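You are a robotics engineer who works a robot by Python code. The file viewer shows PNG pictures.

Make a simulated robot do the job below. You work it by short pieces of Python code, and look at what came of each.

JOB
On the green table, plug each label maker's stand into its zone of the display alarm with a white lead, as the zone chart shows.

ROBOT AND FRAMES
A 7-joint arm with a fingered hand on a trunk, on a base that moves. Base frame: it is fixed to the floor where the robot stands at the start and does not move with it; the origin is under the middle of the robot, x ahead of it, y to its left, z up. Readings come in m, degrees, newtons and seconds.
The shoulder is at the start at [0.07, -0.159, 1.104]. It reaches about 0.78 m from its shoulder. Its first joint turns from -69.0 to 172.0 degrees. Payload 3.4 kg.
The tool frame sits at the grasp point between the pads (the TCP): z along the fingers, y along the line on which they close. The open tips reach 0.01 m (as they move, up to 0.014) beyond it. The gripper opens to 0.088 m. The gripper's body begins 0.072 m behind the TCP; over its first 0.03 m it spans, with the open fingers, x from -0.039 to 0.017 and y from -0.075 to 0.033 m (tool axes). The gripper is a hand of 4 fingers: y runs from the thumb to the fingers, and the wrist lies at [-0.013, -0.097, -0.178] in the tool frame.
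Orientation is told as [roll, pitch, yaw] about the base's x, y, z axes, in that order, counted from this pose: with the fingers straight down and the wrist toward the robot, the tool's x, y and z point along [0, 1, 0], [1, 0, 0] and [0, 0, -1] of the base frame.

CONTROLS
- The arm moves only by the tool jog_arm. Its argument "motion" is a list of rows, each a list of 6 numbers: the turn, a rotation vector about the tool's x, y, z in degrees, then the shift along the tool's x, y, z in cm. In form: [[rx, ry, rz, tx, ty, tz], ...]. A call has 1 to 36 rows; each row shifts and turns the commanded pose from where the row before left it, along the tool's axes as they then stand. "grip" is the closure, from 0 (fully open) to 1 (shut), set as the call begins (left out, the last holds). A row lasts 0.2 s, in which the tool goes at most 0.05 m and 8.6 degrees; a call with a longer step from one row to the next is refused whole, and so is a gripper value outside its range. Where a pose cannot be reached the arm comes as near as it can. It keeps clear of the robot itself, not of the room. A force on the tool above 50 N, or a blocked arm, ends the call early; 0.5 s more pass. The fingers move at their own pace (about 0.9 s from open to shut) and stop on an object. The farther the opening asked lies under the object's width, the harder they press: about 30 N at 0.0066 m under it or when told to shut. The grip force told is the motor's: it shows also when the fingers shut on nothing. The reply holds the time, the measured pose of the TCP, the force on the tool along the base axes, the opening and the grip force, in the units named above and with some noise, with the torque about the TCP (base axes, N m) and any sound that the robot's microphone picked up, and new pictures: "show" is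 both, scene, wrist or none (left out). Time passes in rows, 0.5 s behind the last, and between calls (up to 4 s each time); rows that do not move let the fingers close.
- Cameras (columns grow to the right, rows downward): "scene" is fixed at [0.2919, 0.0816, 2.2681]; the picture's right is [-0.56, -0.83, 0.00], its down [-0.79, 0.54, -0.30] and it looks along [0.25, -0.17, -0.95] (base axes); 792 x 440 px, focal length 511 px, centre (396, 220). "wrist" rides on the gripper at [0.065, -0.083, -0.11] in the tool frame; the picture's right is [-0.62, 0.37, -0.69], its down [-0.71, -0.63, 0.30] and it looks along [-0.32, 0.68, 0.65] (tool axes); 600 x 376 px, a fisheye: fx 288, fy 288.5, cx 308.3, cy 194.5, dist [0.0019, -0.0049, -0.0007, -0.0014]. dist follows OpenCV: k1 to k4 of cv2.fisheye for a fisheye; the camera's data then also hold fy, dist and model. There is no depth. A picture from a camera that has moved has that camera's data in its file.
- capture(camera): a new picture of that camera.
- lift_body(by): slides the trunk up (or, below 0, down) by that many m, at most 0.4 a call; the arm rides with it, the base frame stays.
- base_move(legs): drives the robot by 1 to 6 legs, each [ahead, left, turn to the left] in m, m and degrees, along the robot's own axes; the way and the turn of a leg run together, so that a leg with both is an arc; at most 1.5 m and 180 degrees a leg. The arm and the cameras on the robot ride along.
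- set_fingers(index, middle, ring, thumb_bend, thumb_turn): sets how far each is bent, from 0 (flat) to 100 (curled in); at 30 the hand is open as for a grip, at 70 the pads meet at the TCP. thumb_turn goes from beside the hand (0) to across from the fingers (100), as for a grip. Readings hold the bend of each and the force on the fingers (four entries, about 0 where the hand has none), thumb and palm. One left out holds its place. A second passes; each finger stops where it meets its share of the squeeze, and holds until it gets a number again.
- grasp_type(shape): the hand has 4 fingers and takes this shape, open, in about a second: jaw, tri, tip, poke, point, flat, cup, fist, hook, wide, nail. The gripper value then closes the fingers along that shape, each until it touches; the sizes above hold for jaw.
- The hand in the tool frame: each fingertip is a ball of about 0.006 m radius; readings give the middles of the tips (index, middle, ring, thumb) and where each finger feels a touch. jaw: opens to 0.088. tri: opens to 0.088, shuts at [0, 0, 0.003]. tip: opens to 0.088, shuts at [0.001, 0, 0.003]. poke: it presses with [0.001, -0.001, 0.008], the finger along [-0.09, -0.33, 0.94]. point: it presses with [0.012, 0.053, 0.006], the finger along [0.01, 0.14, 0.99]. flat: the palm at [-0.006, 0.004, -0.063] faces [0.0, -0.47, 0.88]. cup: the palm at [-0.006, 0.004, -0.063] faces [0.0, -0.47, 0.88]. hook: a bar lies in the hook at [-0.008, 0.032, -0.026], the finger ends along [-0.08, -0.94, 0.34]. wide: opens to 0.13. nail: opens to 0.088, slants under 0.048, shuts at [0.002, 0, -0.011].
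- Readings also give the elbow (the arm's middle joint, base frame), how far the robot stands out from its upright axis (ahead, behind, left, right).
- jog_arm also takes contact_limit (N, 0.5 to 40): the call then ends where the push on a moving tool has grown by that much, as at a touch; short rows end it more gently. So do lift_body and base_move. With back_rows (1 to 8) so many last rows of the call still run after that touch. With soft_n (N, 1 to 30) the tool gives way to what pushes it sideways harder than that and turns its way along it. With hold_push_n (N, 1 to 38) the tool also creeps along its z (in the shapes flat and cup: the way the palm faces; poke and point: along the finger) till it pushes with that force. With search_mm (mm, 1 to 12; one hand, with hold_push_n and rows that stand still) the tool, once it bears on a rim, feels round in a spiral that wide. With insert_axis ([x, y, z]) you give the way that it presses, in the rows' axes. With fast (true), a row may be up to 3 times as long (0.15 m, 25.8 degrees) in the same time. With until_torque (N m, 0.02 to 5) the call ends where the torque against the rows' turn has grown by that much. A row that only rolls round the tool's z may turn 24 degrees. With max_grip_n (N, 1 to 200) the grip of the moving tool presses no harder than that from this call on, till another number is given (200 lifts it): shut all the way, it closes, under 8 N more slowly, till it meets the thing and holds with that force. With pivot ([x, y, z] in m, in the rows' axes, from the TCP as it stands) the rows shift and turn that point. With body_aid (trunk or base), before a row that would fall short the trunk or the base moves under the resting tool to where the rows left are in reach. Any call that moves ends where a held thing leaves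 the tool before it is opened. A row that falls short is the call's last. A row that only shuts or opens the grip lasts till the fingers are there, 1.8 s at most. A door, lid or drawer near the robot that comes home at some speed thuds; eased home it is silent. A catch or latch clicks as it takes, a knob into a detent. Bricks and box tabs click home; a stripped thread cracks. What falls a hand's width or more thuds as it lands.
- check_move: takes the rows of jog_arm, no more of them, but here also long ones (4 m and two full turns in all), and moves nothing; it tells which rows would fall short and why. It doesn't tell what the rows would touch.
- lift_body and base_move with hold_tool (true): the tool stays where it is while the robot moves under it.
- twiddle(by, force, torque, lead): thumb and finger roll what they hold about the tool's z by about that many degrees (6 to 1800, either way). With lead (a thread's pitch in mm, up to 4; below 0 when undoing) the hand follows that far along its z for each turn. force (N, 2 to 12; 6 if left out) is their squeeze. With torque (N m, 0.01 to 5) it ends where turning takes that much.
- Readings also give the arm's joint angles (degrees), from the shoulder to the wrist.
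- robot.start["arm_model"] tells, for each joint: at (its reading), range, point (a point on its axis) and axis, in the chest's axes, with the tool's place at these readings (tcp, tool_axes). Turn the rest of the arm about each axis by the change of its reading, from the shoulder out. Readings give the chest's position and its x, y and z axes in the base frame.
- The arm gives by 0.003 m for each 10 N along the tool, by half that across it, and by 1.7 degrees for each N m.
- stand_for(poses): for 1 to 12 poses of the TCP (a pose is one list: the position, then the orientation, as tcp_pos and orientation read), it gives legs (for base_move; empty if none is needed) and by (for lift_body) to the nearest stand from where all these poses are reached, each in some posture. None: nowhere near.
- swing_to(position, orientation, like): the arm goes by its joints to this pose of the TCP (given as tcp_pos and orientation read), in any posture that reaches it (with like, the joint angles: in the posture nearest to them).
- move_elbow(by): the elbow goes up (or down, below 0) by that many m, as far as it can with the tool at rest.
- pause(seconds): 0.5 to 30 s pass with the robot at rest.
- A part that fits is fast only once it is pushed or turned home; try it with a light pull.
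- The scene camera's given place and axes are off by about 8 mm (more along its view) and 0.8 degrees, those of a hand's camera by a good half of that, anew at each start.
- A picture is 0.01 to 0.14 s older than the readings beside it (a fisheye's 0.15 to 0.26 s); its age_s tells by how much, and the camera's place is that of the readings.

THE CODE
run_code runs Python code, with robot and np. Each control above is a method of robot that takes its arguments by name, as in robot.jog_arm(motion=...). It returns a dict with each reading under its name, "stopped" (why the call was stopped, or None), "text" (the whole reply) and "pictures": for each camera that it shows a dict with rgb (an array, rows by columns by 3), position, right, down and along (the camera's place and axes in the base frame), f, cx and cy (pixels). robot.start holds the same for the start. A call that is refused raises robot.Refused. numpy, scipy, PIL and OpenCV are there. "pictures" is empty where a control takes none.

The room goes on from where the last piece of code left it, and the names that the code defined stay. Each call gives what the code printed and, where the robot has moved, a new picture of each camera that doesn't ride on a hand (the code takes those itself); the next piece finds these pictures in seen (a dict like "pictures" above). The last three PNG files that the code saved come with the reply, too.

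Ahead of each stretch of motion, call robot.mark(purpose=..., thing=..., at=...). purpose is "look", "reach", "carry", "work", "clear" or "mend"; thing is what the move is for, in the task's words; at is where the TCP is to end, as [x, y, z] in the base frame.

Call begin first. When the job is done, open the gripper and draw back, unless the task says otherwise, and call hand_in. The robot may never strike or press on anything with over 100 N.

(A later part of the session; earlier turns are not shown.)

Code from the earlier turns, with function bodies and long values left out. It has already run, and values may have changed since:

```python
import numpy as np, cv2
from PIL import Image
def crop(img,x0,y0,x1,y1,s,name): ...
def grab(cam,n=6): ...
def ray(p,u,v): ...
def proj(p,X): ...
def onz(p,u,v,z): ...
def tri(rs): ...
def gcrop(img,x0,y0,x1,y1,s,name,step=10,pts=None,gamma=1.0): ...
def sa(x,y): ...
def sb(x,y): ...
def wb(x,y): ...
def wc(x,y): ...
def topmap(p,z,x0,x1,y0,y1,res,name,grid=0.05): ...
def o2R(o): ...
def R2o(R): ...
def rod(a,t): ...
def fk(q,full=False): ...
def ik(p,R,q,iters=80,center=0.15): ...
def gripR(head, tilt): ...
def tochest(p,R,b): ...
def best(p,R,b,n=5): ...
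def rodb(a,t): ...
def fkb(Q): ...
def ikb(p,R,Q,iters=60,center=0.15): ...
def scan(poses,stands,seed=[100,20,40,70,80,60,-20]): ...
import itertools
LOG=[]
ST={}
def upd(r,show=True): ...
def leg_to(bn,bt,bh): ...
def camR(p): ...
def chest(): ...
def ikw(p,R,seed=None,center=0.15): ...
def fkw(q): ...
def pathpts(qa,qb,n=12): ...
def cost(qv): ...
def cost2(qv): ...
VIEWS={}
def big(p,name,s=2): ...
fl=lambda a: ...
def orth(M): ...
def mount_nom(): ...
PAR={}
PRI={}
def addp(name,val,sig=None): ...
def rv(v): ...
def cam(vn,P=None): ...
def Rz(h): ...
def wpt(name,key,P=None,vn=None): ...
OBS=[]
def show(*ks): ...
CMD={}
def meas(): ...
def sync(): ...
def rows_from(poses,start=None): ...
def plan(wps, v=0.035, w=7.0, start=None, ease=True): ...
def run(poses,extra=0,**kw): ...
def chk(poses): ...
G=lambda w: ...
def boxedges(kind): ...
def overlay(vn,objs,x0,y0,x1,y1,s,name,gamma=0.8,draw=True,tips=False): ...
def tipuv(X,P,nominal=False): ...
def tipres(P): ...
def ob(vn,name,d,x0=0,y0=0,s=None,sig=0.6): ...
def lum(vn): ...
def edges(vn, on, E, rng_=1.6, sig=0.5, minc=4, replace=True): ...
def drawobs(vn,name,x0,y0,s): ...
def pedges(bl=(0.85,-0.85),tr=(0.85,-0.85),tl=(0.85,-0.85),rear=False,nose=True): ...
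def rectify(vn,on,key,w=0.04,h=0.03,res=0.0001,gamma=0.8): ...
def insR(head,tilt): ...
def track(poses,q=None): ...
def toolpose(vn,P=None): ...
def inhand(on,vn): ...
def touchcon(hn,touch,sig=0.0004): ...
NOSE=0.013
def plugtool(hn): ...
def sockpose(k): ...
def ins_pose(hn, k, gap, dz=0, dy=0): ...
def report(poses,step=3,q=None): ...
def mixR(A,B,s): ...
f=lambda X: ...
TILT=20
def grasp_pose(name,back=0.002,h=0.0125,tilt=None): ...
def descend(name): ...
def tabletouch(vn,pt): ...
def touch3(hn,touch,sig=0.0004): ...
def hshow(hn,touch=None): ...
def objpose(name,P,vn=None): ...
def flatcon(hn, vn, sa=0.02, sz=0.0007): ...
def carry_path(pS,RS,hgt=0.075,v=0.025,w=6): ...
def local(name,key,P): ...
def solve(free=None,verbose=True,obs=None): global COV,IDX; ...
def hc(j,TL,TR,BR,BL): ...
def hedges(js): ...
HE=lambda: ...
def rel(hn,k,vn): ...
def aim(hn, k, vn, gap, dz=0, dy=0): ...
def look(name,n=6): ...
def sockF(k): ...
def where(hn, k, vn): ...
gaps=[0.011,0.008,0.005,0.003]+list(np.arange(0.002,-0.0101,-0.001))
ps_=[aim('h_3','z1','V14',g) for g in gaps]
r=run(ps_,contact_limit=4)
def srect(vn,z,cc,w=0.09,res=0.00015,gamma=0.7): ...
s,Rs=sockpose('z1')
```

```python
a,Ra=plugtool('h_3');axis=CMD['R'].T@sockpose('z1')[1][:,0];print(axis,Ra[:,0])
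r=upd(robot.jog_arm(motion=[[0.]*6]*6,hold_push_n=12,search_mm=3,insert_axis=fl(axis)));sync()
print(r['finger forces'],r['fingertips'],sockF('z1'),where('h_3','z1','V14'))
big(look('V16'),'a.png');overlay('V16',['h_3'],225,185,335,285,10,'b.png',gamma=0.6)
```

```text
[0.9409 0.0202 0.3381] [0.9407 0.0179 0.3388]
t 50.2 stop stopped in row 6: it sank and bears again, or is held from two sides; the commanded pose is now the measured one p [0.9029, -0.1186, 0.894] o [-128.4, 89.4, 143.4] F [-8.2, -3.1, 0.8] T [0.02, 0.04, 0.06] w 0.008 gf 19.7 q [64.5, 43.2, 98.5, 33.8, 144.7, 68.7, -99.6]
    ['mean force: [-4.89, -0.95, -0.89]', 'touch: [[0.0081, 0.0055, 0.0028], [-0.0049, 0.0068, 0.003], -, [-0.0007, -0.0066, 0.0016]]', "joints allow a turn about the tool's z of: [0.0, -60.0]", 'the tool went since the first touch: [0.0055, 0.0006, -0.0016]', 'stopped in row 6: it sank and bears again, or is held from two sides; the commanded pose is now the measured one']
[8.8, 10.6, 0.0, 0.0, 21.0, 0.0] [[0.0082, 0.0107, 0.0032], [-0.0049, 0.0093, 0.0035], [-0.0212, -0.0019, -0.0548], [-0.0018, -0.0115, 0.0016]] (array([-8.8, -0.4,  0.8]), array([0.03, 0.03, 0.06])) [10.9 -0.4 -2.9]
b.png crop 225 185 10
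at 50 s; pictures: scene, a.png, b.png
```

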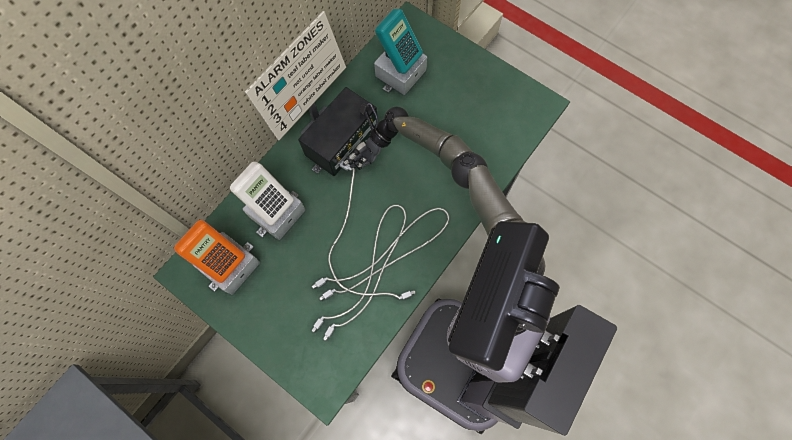

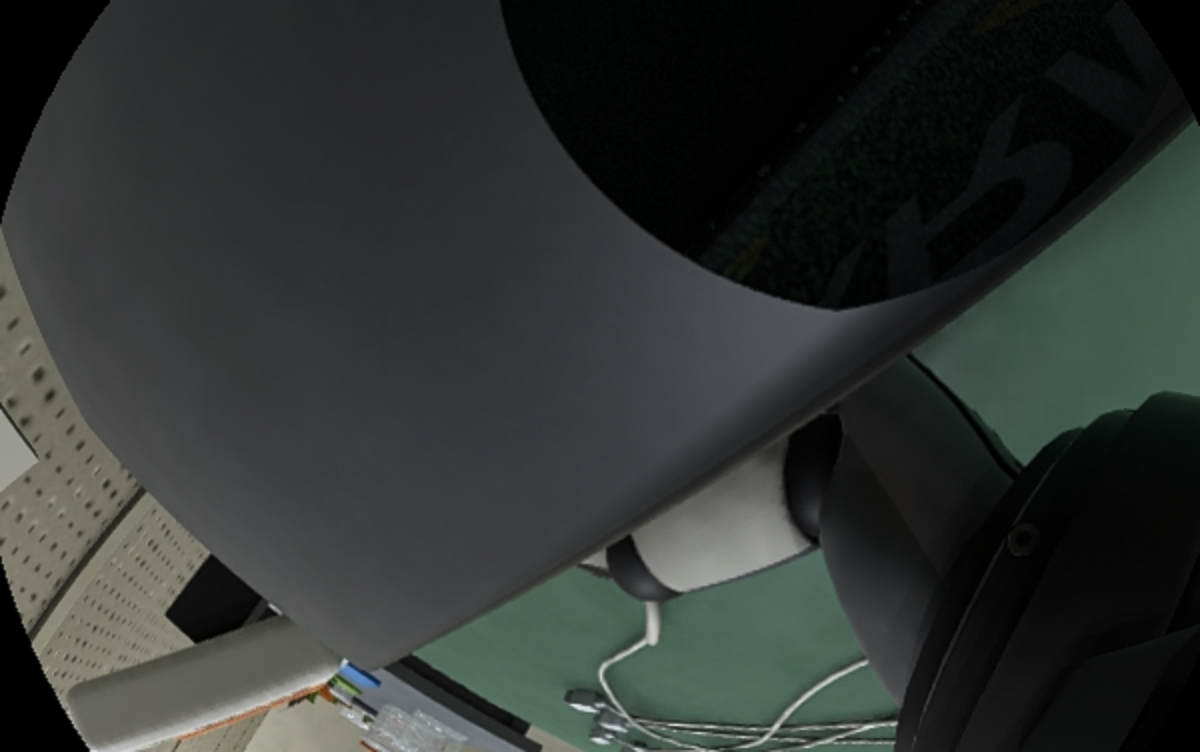

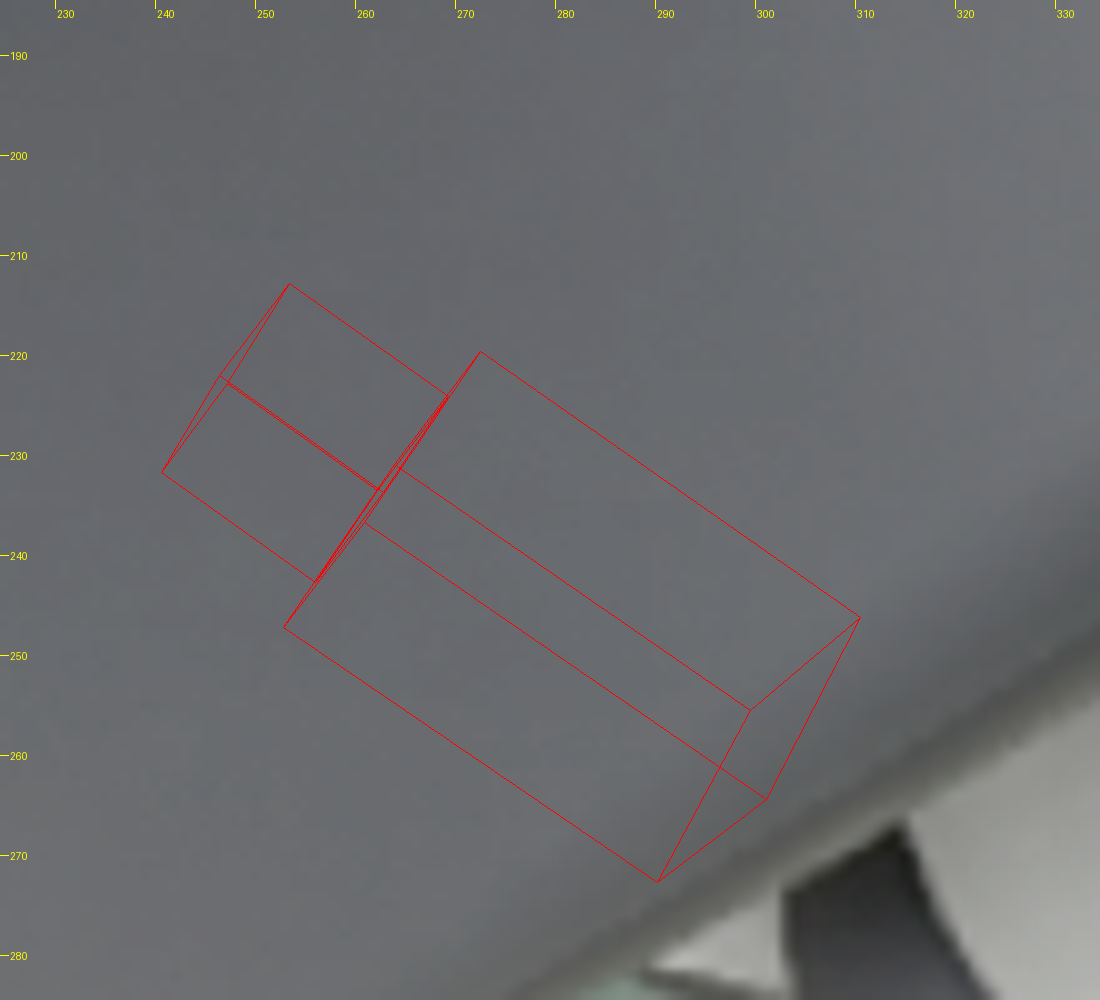

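```python
VIEWS['S4']=grab('scene',24)
Image.fromarray(np.hstack([srect('S3',s[2],s),srect('S4',s[2],s)])).save('a.png')
q=np.array(ST['joint angles']);P,R,ps=fkw(q);print('sh-wr',np.linalg.norm(ps[5]-ps[1]))
for j4 in(2,10,15,20,25,34,50):
    qq=q.copy();qq[3]=j4;ps=fkw(qq)[2];print(j4,np.linalg.norm(ps[5]-ps[1]))
Rs=sockpose('z1')[1]
chk([(CMD['p']+Rs[:,0]*d,CMD['R']) for d in np.arange(0.002,0.0121,0.002)])
```

```text
sh-wr 0.5639060144378395
2 0.5728599756961811
10 0.5747631431376662
15 0.5745313521430658
20 0.5732064362398854
25 0.5707909251745539
34 0.563710737552047
50 0.5425879004684008
6 every row is in reach
fingertips at the last pose, as now bent (base frame): [[0.925, -0.11, 0.883], [0.912, -0.11, 0.883], [0.897, -0.169, 0.896], [0.915, -0.111, 0.904]]
at 50 s; pictures: scene, a.png
```

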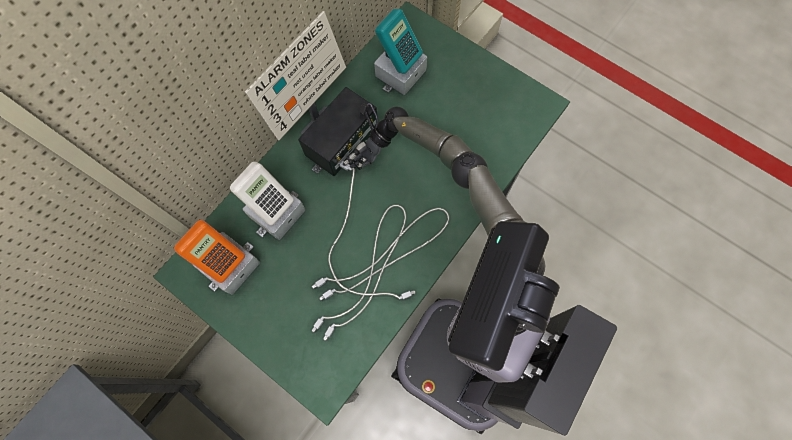

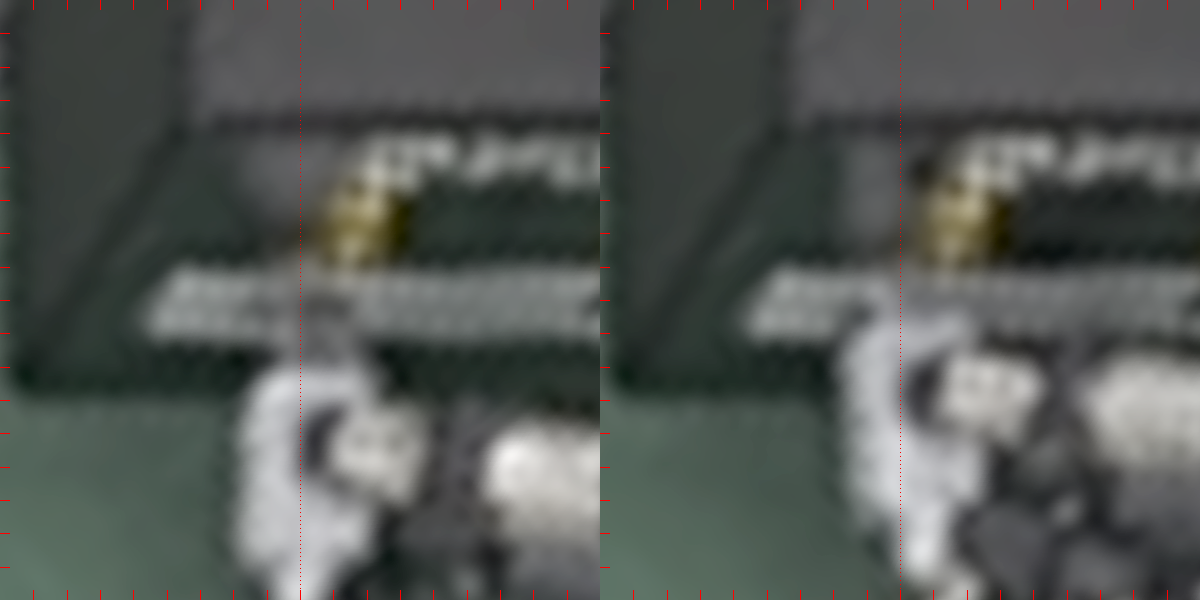

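```python
p0=CMD['p'].copy()
ps_=[(p0+Rs[:,0]*0.001*i+Rs[:,1]*min(i,4)*0.0003,CMD['R']) for i in range(1,9)]
r=run(ps_,extra=3,contact_limit=18);print(r['finger forces'],r['fingertips'],sockF('z1'),where('h_3','z1','V14'))
VIEWS['S5']=grab('scene',24)
Image.fromarray(np.hstack([srect('S4',s[2],s),srect('S5',s[2],s)])).save('a.png')
```

```text
t 52.6 stop None p [0.9072, -0.1183, 0.8939] o [-116.9, 89.3, 155.1] F [-16.4, -5.4, 1.6] T [0.03, 0.1, 0.06] w 0.0081 gf 20.2 q [65.3, 38.5, 98.6, 24.9, 144.7, 72.6, -101.8]
    ['mean force: [-17.09, -6.01, 1.06]', 'touch: [[0.0074, 0.0077, 0.0032], [-0.0083, 0.0075, 0.0029], -, [-0.0054, -0.0075, 0.0023]]', "joints allow a turn about the tool's z of: [0.0, -60.0]"]
   err mm [-2.9 -3.3 -0.1] deg [-0.06  0.15  0.2 ]
[12.7, 9.7, 0.1, 0.0, 21.3, 0.0] [[0.0068, 0.0088, 0.0033], [-0.0077, 0.009, 0.0031], [-0.0212, -0.0019, -0.0548], [-0.0059, -0.0109, 0.0018]] (array([-17.3,   0. ,   1.6]), array([0.06, 0.09, 0.06])) [15.  -1.3 -3.1]
at 53 s; pictures: scene, a.png
```

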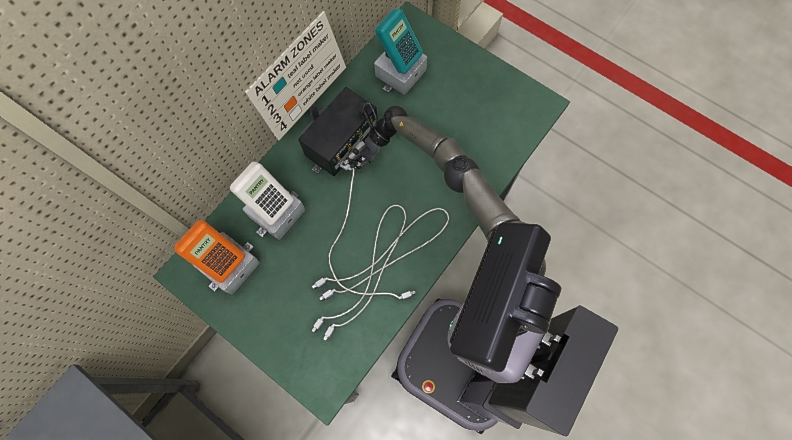

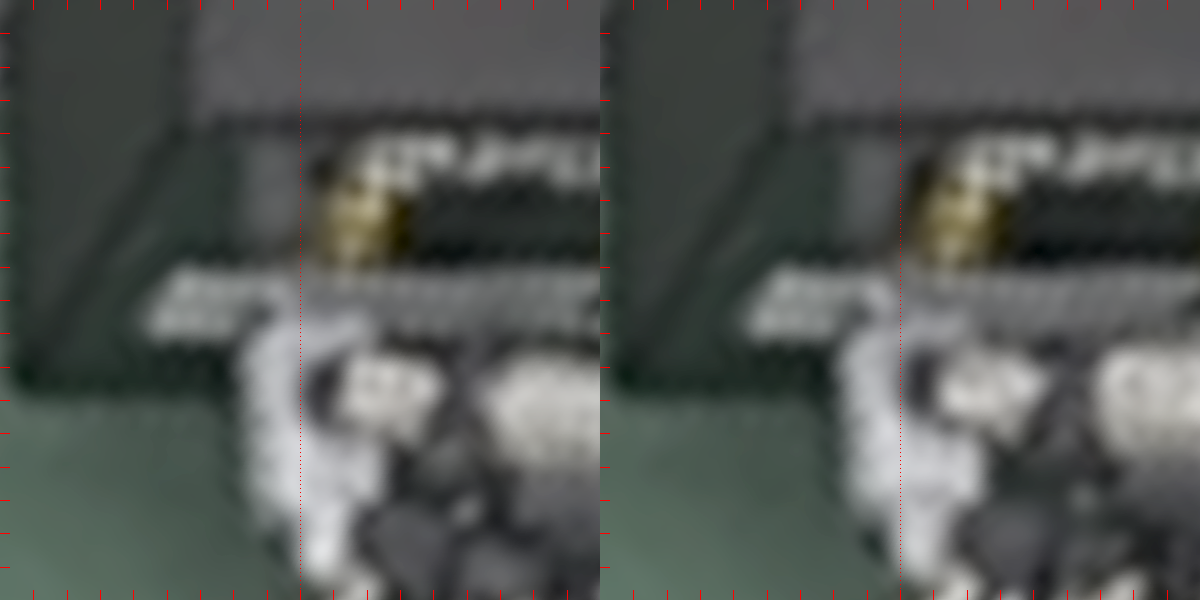

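```python
robot.mark(purpose='work',thing='light pull on the plug in zone 1',at=fl(CMD['p']-Rs[:,0]*0.012))
p0=CMD['p'].copy()
r=run([(p0-Rs[:,0]*0.002*i,CMD['R']) for i in range(1,6)],extra=3);print(r['finger forces'],r['fingertips'],sockF('z1'),where('h_3','z1','V14'))
def meanF(k='z1'):
    return (sockpose(k)[1].T@np.array(ST['mean force'])).round(2)
print(meanF())
if meanF()[0]<2:
    p0=CMD['p'].copy()
    r=run([(p0-Rs[:,0]*0.001*i,CMD['R']) for i in range(1,4)],extra=3);print(r['finger forces'],r['fingertips'],meanF(),where('h_3','z1','V14'))
VIEWS['S6']=grab('scene',24)
Image.fromarray(np.hstack([srect('S5',s[2],s),srect('S6',s[2],s)])).save('a.png')
big(look('V17'),'b.png')
```

```text
t 54.3 stop None p [0.9047, -0.1169, 0.8934] o [-138.5, 89.4, 132.8] F [1.5, -1.2, 2.3] T [-0.01, 0.02, 0.05] w 0.0083 gf 20.0 q [64.3, 44.0, 98.6, 35.4, 144.7, 67.7, -99.1]
    ['mean force: [0.51, -2.08, 2.13]', 'touch: [[0.0068, 0.0053, 0.0031], [-0.0079, 0.0071, 0.0035], -, [-0.0031, -0.0072, 0.0016]]', "joints allow a turn about the tool's z of: [0.0, -60.0]"]
   err mm [ 4.1  1.2 -0.6] deg [ 0.08 -0.07 -0.5 ]
[9.0, 8.8, 0.0, 0.0, 20.3, 0.0] [[0.0068, 0.0088, 0.0033], [-0.0077, 0.009, 0.0031], [-0.0212, -0.0019, -0.0548], [-0.003, -0.0112, 0.002]] (array([ 1. , -1.6,  2.3]), array([-0.  ,  0.02,  0.05])) [13.2  0.4 -3.5]
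[-0.17 -2.14  2.13]
t 55.6 stop None p [0.9042, -0.1171, 0.8934] o [-140.4, 89.4, 130.9] F [4.7, 0.0, 2.5] T [0.0, 0.01, -0.03] w 0.008 gf 19.8 q [64.1, 44.9, 98.6, 37.0, 144.7, 66.9, -98.7]
    ['mean force: [4.88, 0.35, 2.15]', 'touch: [[0.0069, 0.0059, 0.003], [-0.0077, 0.0075, 0.0031], -, [-0.0028, -0.0076, 0.0014]]', "joints allow a turn about the tool's z of: [0.0, -60.0]"]
   err mm [ 6.4  1.9 -0.6] deg [ 0.09 -0.09 -0.5 ]
[8.6, 8.5, 0.0, 0.1, 19.0, 0.0] [[0.0068, 0.0088, 0.0033], [-0.0077, 0.009, 0.0031], [-0.0212, -0.0019, -0.0548], [-0.003, -0.0112, 0.002]] [ 4.74 -1.2   2.15] [12.6  0.4 -3.5]
at 56 s; pictures: scene, a.png, b.png
```

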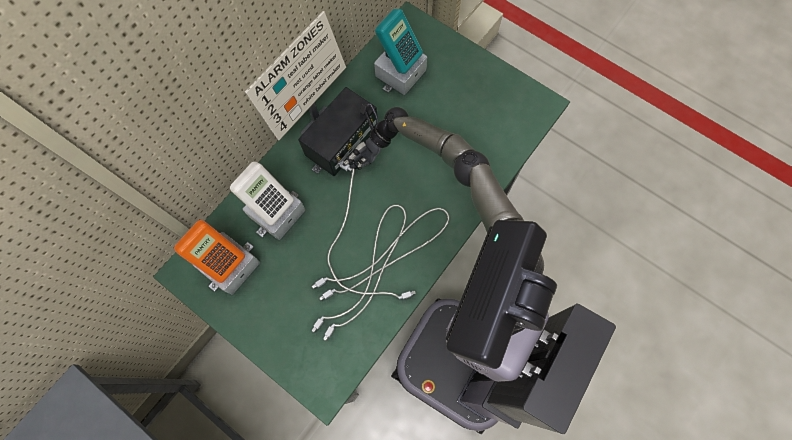

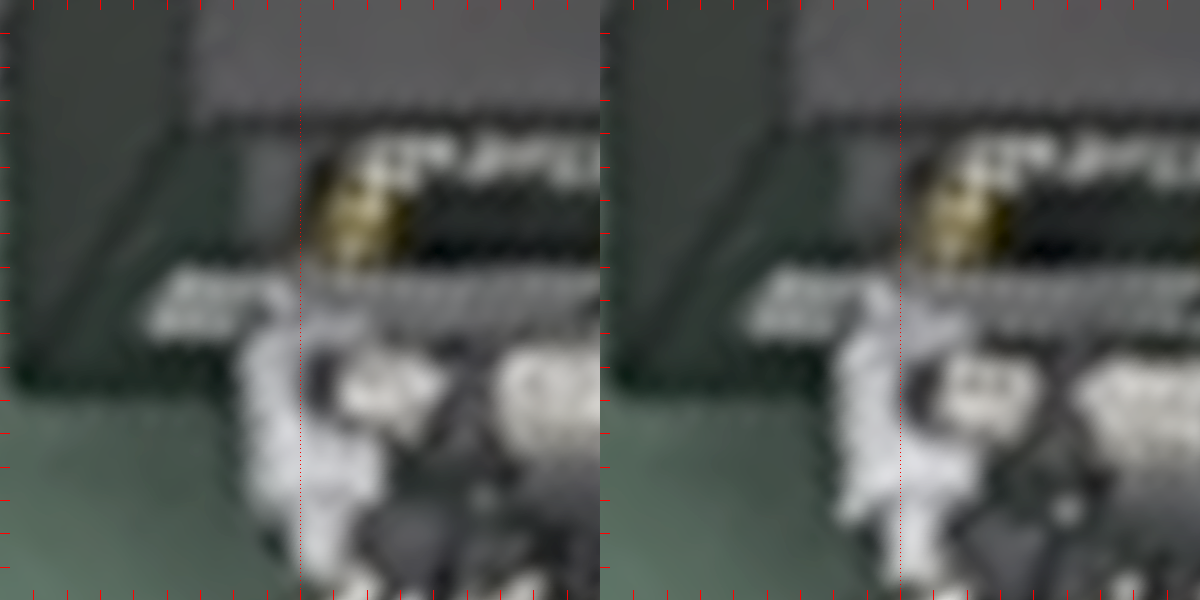

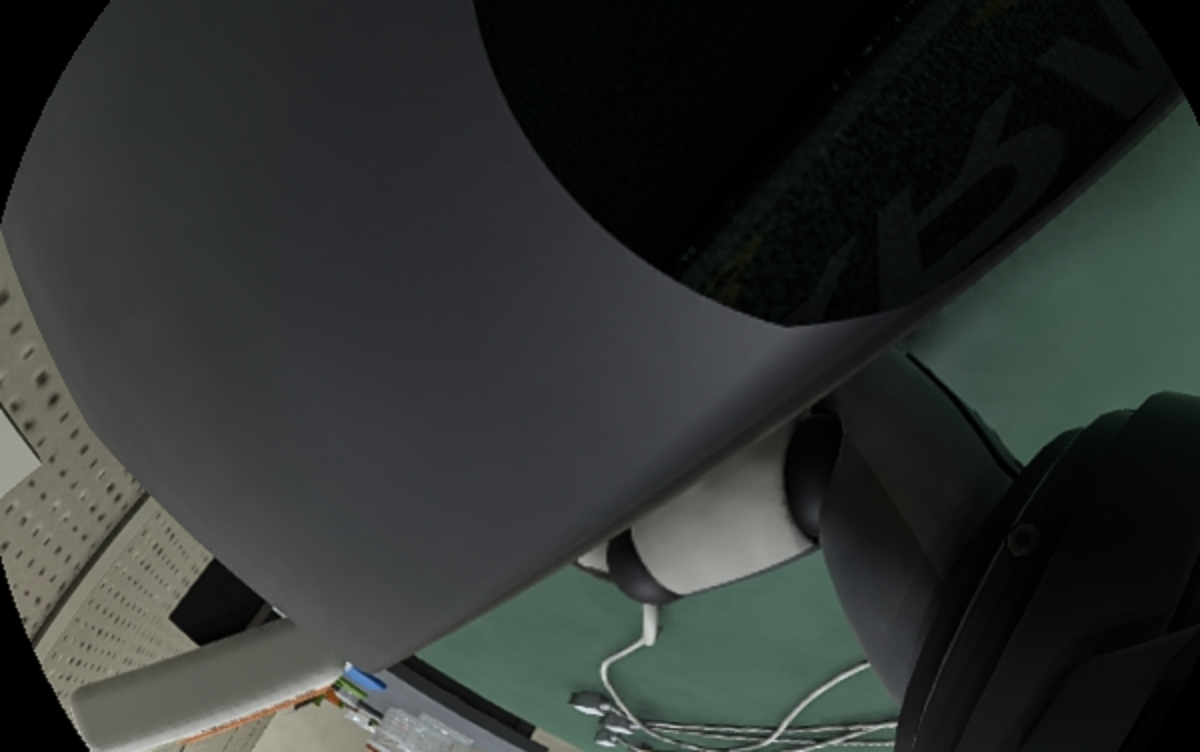

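```python
r=run([(CMD['p']+Rs@[0,-0.0005,0.0012],CMD['R'])],extra=5);print(r['finger forces'],r['fingertips'],meanF(),sockF('z1'),where('h_3','z1','V14'))
VIEWS['S7']=grab('scene',24)
Image.fromarray(np.hstack([srect('S6',s[2],s),srect('S7',s[2],s)])).save('a.png')
```

```text
t 56.9 stop None p [0.9036, -0.1176, 0.8944] o [-125.9, 89.5, 145.2] F [5.3, 1.2, -1.2] T [0.02, 0.01, -0.05] w 0.0076 gf 19.6 q [64.2, 45.4, 98.5, 38.0, 144.5, 66.5, -98.2]
    ['mean force: [4.87, 1.69, -0.56]', 'touch: [[0.0082, 0.0051, 0.0028], [-0.0082, 0.0075, 0.0029], -, [-0.0028, -0.0072, 0.0027]]', "joints allow a turn about the tool's z of: [0.0, -60.0]"]
   err mm [ 5.7  1.9 -0.8] deg [-0.08 -0.07 -0.7 ]
[9.7, 9.5, 0.1, 0.0, 18.3, 0.1] [[0.0067, 0.0105, 0.0032], [-0.0077, 0.009, 0.0031], [-0.0212, -0.0019, -0.0548], [-0.003, -0.0112, 0.002]] [ 5.15  0.08 -0.56] (array([ 5.4, -0.5, -1.2]), array([ 0.02,  0.  , -0.05])) [11.9  0.  -2.5]
at 57 s; pictures: scene, a.png
```

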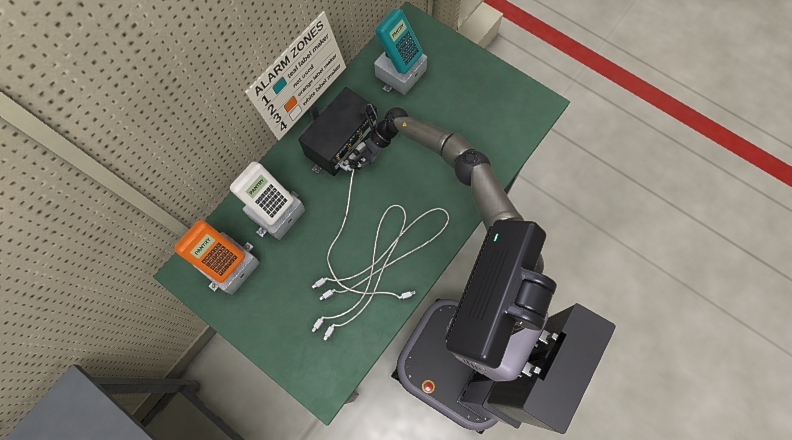

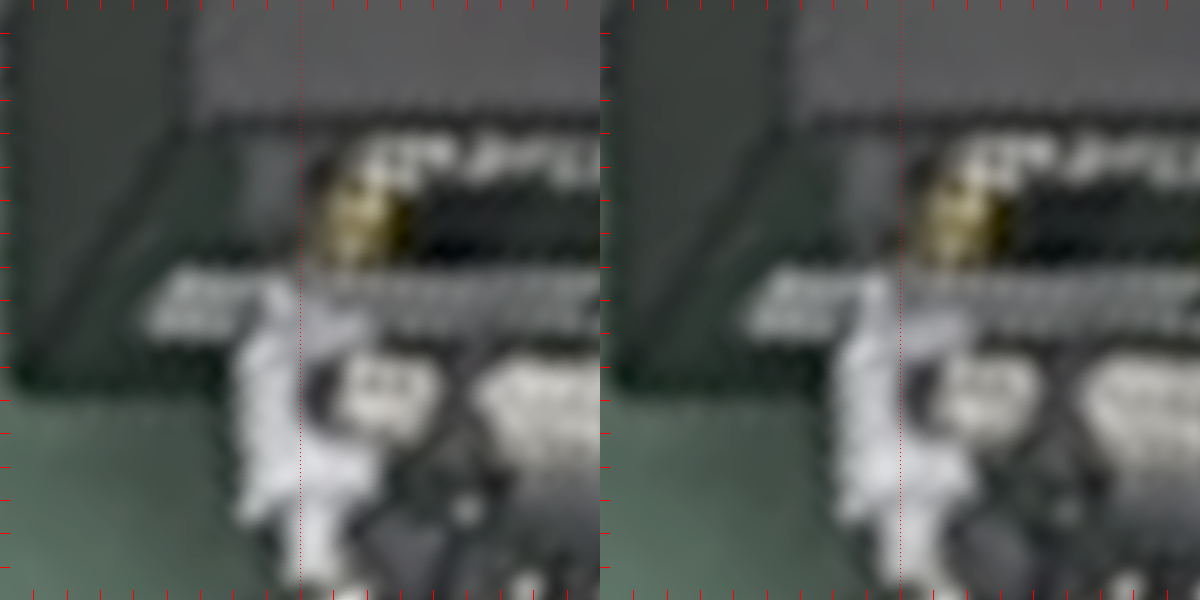

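```python
def release(k,relax=0.004):
    s,Rs=sockpose(k);p0=CMD['p']+Rs[:,0]*relax;R=CMD['R']
    ps_=[(p0,R)]*3+[(p0+Rs@d,R) for d in([-.002,-.004,0],[-.007,-.013,0.0005],[-.016,-.024,0.003],[-.028,-.032,0.010],[-.036,-.036,0.018])]
    robot.mark(purpose='clear',thing='seated plug in '+k,at=fl(ps_[-1][0]))
    r=run(ps_,extra=1,grip=G(0.027));print(r['finger forces']);return r
r=release('z1')
big(look('V18'),'a.png');gcrop(VIEWS['V18']['rgb'],130,130,280,280,8,'b.png',gamma=0.6)
VIEWS['S8']=grab('scene',12)
topmap(cam('S8'),0.858,0.3,1.0,-0.45,0.35,0.0008,'c.png')
```

```text
t 59.1 stop None p [0.8812, -0.162, 0.9122] o [-129.5, 89.5, 141.9] F [0.4, -0.1, 0.2] T [0.01, -0.01, -0.02] w 0.0285 gf 0.0 q [62.9, 57.6, 99.0, 52.4, 144.9, 65.1, -96.6]
    ["joints allow a turn about the tool's z of: [20.0, -60.0]"]
   err mm [ 2.4  1.7 -1. ] deg [-0.05 -0.09 -0.4 ]
[0.0, 0.0, 0.0, 0.0, 0.1, 0.0]
at 59 s; pictures: scene, a.png, b.png, c.png
```

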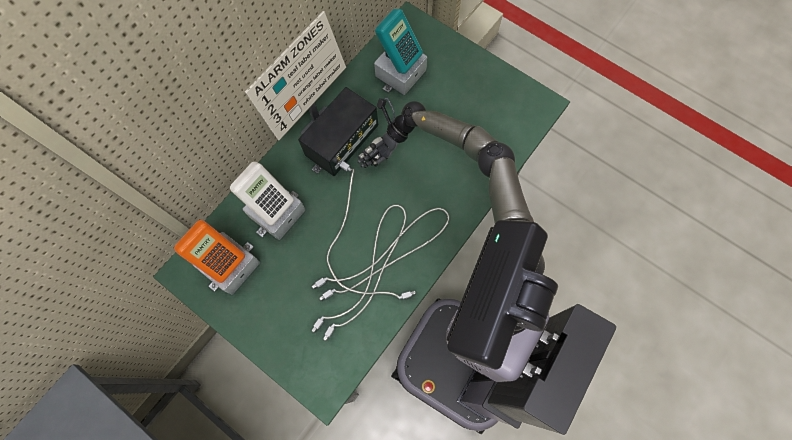

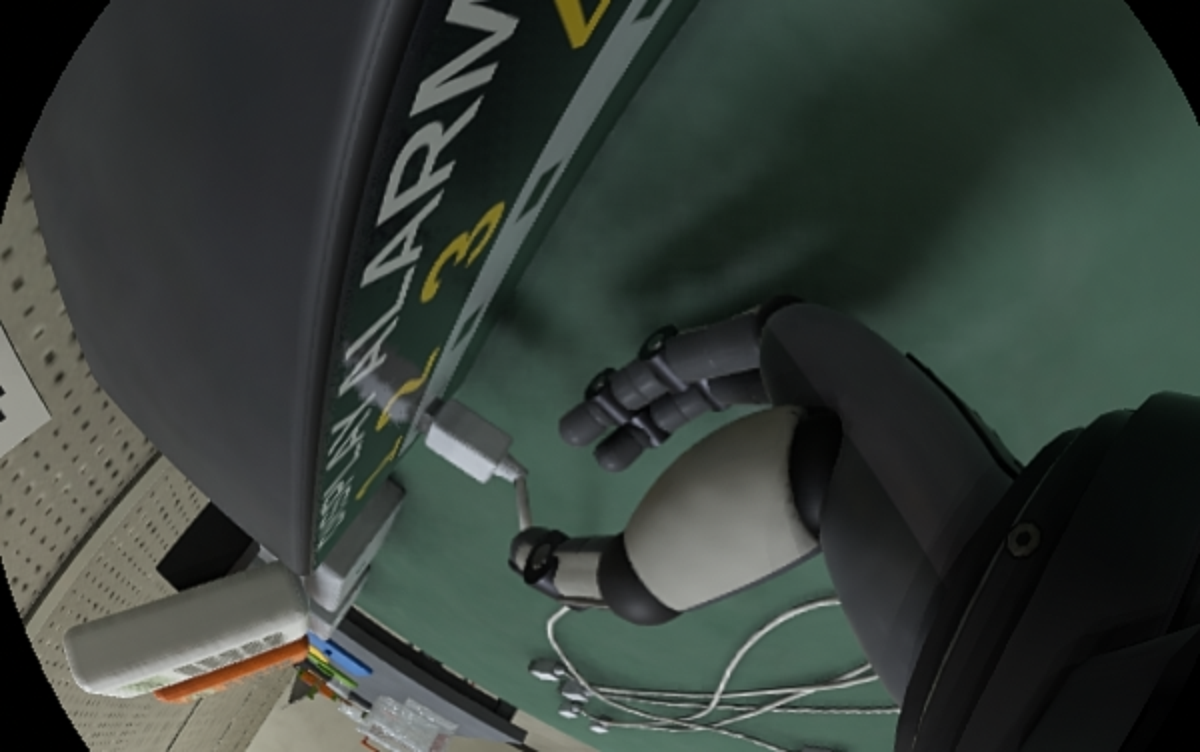

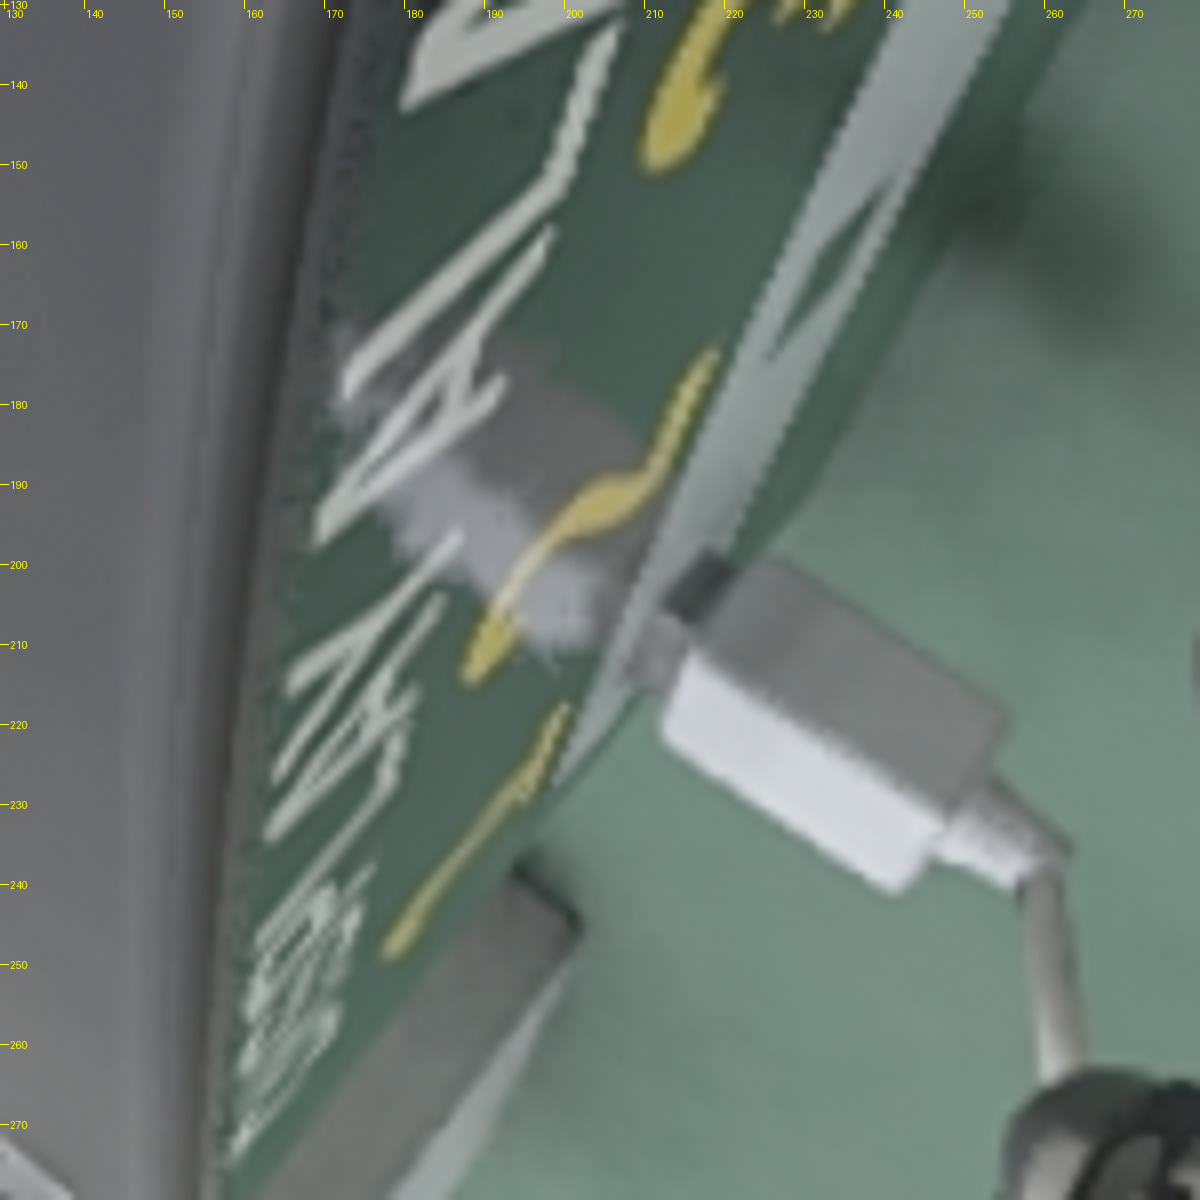

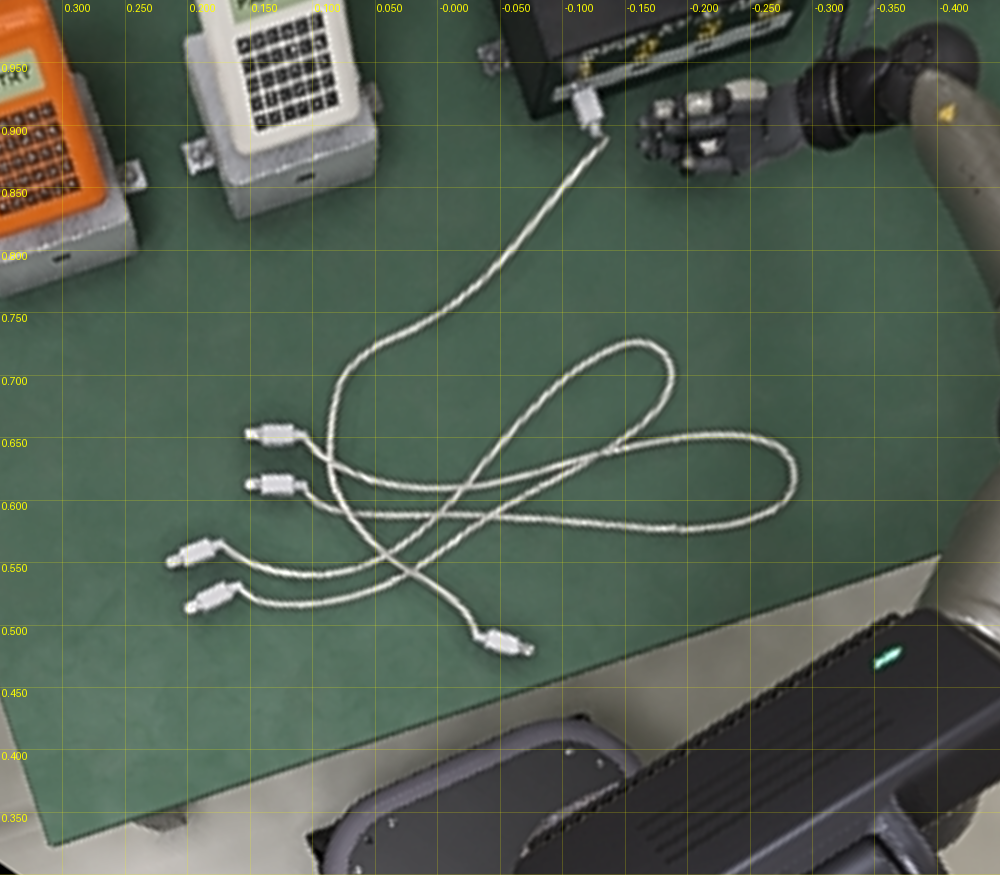

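```python
H=18.3;nn=np.array([np.cos(np.radians(H)),np.sin(np.radians(H)),0]);tt=np.array([-nn[1],nn[0],0])
def scan2(poses,stands,seed,top=8):
    P=[];RR=[]
    for (bn,bt,bh,bz) in stands:
        bp=nn*bn+tt*bt
        for p,R in poses:
            a,b=tochest(p,R,[bp[0],bp[1],bh,bz]);P.append(a);RR.append(b)
    Q,m,ps=ikb(np.array(P),np.array(RR),np.tile(seed,(len(P),1)))
    m=np.minimum(m,Q[:,3]-30)
    m=m.reshape(len(stands),-1);Q=Q.reshape(len(stands),-1,7)
    for i in np.argsort(-m.min(1))[:top]: print(stands[i],m[i].round(),Q[i].round().astype(int).tolist())
pT=[ins_pose('h_3','teal',g) for g in(0.05,-0.02)]
scan2(pT,list(itertools.product([0.17,0.2],[-0.45,-0.52,-0.58,-0.64],[5,18,30],[1.08,1.13,1.18,1.215])),[90,60,60,80,140,45,-90],12)
addp('C2b',[0.485,-0.052,np.radians(-104)],[.004,.004,.1])
pg,Rg=grasp_pose('C2b');pp=pg+[0,0,0.045]-0.008*Rg[:,0]*[1,1,0]
p0,R0=CMD['p'],CMD['R']
ps_=plan([(p0+(pp-p0)*0.2+[0,0,0.05],mixR(R0,Rg,0.12)),(p0+(pp-p0)*0.6+[0,0,0.075],mixR(R0,Rg,0.6)),(pp,Rg)],v=0.03,w=7)
report(ps_);chk(ps_+plan([(pg,Rg)],start=ps_[-1]))
```

```text
(0.2, -0.64, 18, 1.08) [34. 35.] [[71, 63, 98, 89, 130, 48, -67], [70, 47, 105, 65, 128, 59, -72]]
(0.2, -0.64, 18, 1.13) [35. 29.] [[62, 60, 102, 85, 129, 47, -73], [64, 44, 108, 59, 127, 57, -78]]
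(0.17, -0.64, 30, 1.08) [25. 31.] [[73, 76, 94, 87, 139, 48, -74], [68, 60, 106, 63, 133, 59, -76]]
(0.2, -0.58, 18, 1.08) [29. 25.] [[69, 66, 101, 82, 135, 56, -76], [70, 49, 108, 55, 130, 67, -80]]
(0.17, -0.64, 30, 1.13) [25. 27.] [[59, 73, 102, 83, 139, 45, -80], [61, 56, 110, 57, 133, 58, -82]]
(0.2, -0.64, 30, 1.08) [24. 28.] [[81, 82, 83, 96, 140, 44, -74], [68, 68, 102, 75, 136, 54, -74]]
(0.2, -0.64, 30, 1.215) [23. 26.] [[39, 69, 113, 80, 141, 41, -92], [48, 54, 115, 56, 135, 53, -92]]
(0.2, -0.64, 30, 1.18) [22. 28.] [[47, 73, 107, 86, 142, 40, -88], [52, 59, 112, 63, 136, 52, -87]]
(0.2, -0.64, 30, 1.13) [22. 28.] [[63, 78, 95, 92, 142, 41, -82], [59, 64, 108, 70, 136, 52, -80]]
(0.2, -0.64, 18, 1.18) [35. 21.] [[54, 56, 106, 78, 129, 46, -80], [59, 39, 110, 51, 128, 57, -86]]
(0.17, -0.64, 18, 1.08) [35. 20.] [[70, 57, 102, 79, 129, 53, -69], [72, 39, 108, 50, 127, 64, -76]]
(0.17, -0.58, 30, 1.08) [20. 22.] [[72, 79, 94, 79, 144, 56, -83], [68, 61, 109, 52, 136, 68, -84]]
0 [ 0.87   -0.1609  0.9195] n0.775 t-0.426 hand zmin 0.035 nmax 0.805 [ 62.  61. 101.  60. 142.  63. -92.] 0.0 elb [ 0.59 -0.41  1.11]
3 [ 0.8055 -0.1408  0.9607] n0.721 t-0.387 hand zmin 0.081 nmax 0.743 [ 70.  78.  96.  95. 125.  50. -55.] 0.0 elb [ 0.56 -0.47  1.16]
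6 [ 0.7537 -0.1247  0.9725] n0.676 t-0.355 hand zmin 0.104 nmax 0.694 [ 81.  81.  89. 115. 104.  54. -11.] 0.0 elb [ 0.55 -0.48  1.17]
9 [ 0.7107 -0.1113  0.9803] n0.640 t-0.329 hand zmin 0.125 nmax 0.657 [ 90.  76.  86. 123.  96.  67.  23.] 0.0 elb [ 0.56 -0.46  1.18]
12 [ 0.6682 -0.098   0.9843] n0.604 t-0.303 hand zmin 0.143 nmax 0.626 [ 97.  66.  82. 125. 100.  77.  51.] 0.0 elb [ 0.6  -0.43  1.2 ]
15 [ 0.6192 -0.0827  0.9817] n0.562 t-0.273 hand zmin 0.153 nmax 0.594 [101.  55.  77. 124. 109.  81.  74.] 0.0 elb [ 0.62 -0.38  1.21]
18 [ 0.5657 -0.066   0.9594] n0.516 t-0.240 hand zmin 0.142 nmax 0.580 [100.  43.  73. 120. 117.  79.  93.] 0.0 elb [ 0.64 -0.33  1.21]
21 [ 0.509  -0.0483  0.9228] n0.468 t-0.206 hand zmin 0.112 nmax 0.574 [ 93.  34.  70. 114. 123.  74. 108.] 0.0 elb [ 0.65 -0.28  1.19]
23 [ 0.4876 -0.0416  0.9075] n0.450 t-0.193 hand zmin 0.099 nmax 0.571 [ 89.  31.  70. 111. 125.  72. 113.] 0.0 elb [ 0.65 -0.27  1.17]
26 every row is in reach
fingertips at the last pose, as now bent (base frame): [[0.469, -0.046, 0.86], [0.472, -0.032, 0.855], [0.504, -0.011, 0.897], [0.509, -0.049, 0.859]]
at 59 s; pictures: scene
```

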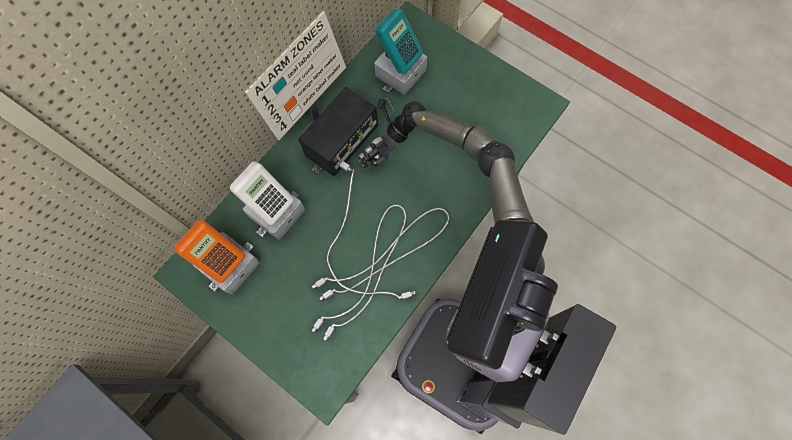

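```python
robot.mark(purpose='reach',thing='second plug of the zone 1 lead',at=fl(pg))
r=run(ps_,extra=2);print(r['fingertips'])
look('V19');overlay('V19',['C2b'],195,195,315,310,9,'a.png',tips=True)
```

```text
t 64.4 stop None p [0.4909, -0.0365, 0.9054] o [20.0, 0.2, 165.3] F [-0.4, -0.1, -0.2] T [-0.02, 0.01, 0.04] w 0.0285 gf 0.0 q [80.1, 32.1, 79.6, 110.0, 118.6, 78.3, 116.8]
    ['mean force: [0.3, 0.37, -0.4]', "joints allow a turn about the tool's z of: [40.0, -300.0]"]
   err mm [ 3.3  5.1 -2.1] deg [-0.05 -0.19 -0.7 ]
[[0.0064, 0.019, 0.0032], [-0.0078, 0.0199, 0.0027], [-0.0209, -0.0065, -0.0458], [0.0001, -0.0192, 0.0025]]
a.png crop 195 195 9
at 64 s; pictures: scene, a.png
```

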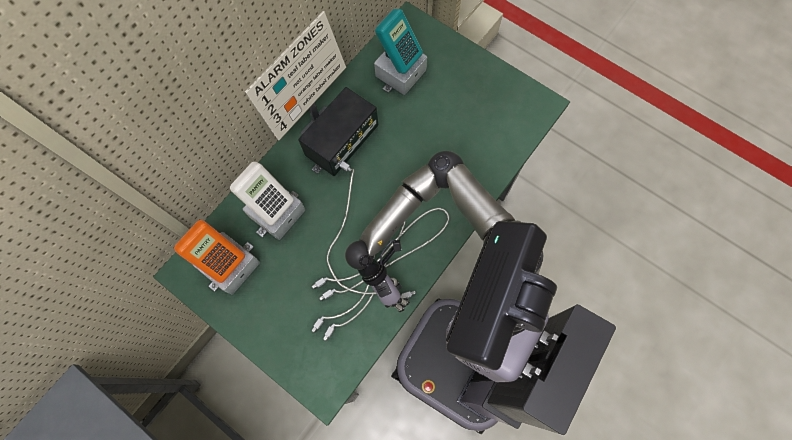

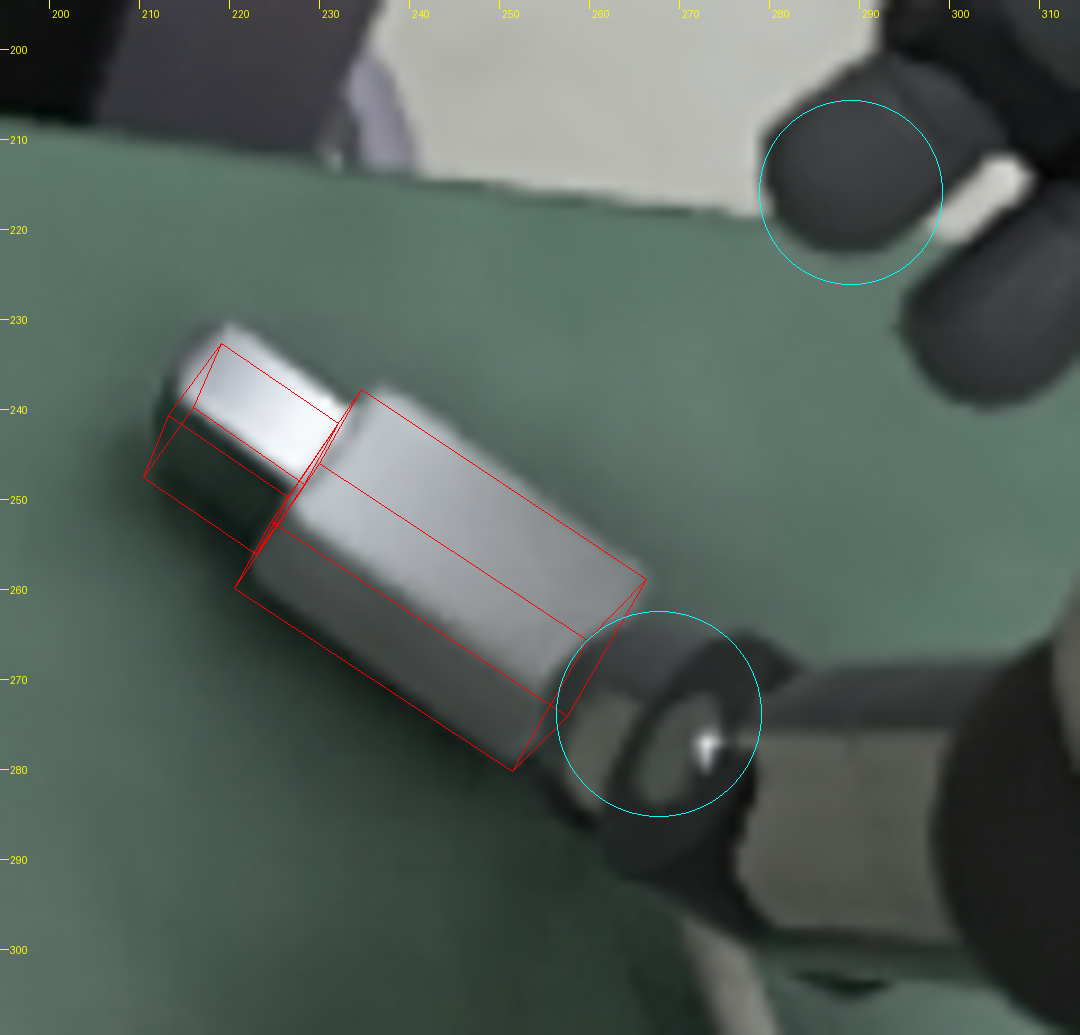

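```python
def resync(vn):
    v=VIEWS[vn];v.pop('cmd',None);v.pop('tp2',None);toolpose(vn);CMD['p'],CMD['R']=v['tp2'].copy(),v['tR2'].copy();v['cmd']=CMD['p'].copy();v['cmdR']=CMD['R'].copy()
resync('V19')
def fitplug(on,vn,corners=None,crop=None,E=None,name='a.png',free=None):
    free=[on,'v_'+vn] if free is None else free
    if corners: ob(vn,on,corners,*crop,1.2);solve(free,verbose=False)
    for it in range(3):
        edges(vn,on,E);solve(free,verbose=it==2)
    u=proj(cam(vn),objpose(on,PAR,vn)[0]).round().astype(int)
    overlay(vn,[on],u[0]-55,u[1]-45,u[0]+45,u[1]+40,9,name,gamma=0.7);drawobs(vn,name,u[0]-55,u[1]-45,9)
PRE=lambda:pedges(tr=(.8,-.7),tl=(.85,-.6),bl=(.85,-.8))
fitplug('C2b','V19',dict(FRT=(377,375),FLT=(288,510),FLB=(245,580),RLB=(522,768)),(195,195,9),PRE());show('C2b')
def grasp_pose(name,back=0.003,h=0.013,tilt=None):
    c1,R1=objpose(name,PAR);Rg=gripR(np.degrees(PAR[name][2]),TILT if tilt is None else tilt)
    p=c1-back*R1[:,0]-Rg@[0,0,0.0035];p[2]=PAR['zt'][0]+h
    return p,Rg
r=descend('C2b')
look('V20');overlay('V20',['C2b'],225,180,335,290,10,'b.png',tips=True)
```

```text
V19/C2b:0.8
a.png crop 189 214 9
C2b [ 0.4856 -0.0498 -1.8716] +- [0.0006 0.0005 0.0086] deg -107.2
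[ 0.4868 -0.0458  0.863 ]
t 66.9 stop None p [0.4869, -0.0457, 0.8644] o [20.3, -0.4, 162.9] F [0.2, -0.6, 0.0] T [0.02, 0.03, 0.02] w 0.0285 gf 0.1 q [76.2, 33.1, 75.9, 108.6, 115.0, 73.7, 115.0]
    ["joints allow a turn about the tool's z of: [40.0, -300.0]"]
   err mm [0.1 0.1 1.4] deg [-0.17  0.47  0.14]
[0.0, 0.0, 0.0, 0.0, 0.0, 0.0] [[0.0064, 0.019, 0.0032], [-0.0078, 0.0199, 0.0027], [-0.0209, -0.0065, -0.0458], [0.0001, -0.0192, 0.0025]]
b.png crop 225 180 10
at 67 s; pictures: scene, a.png, b.png
```

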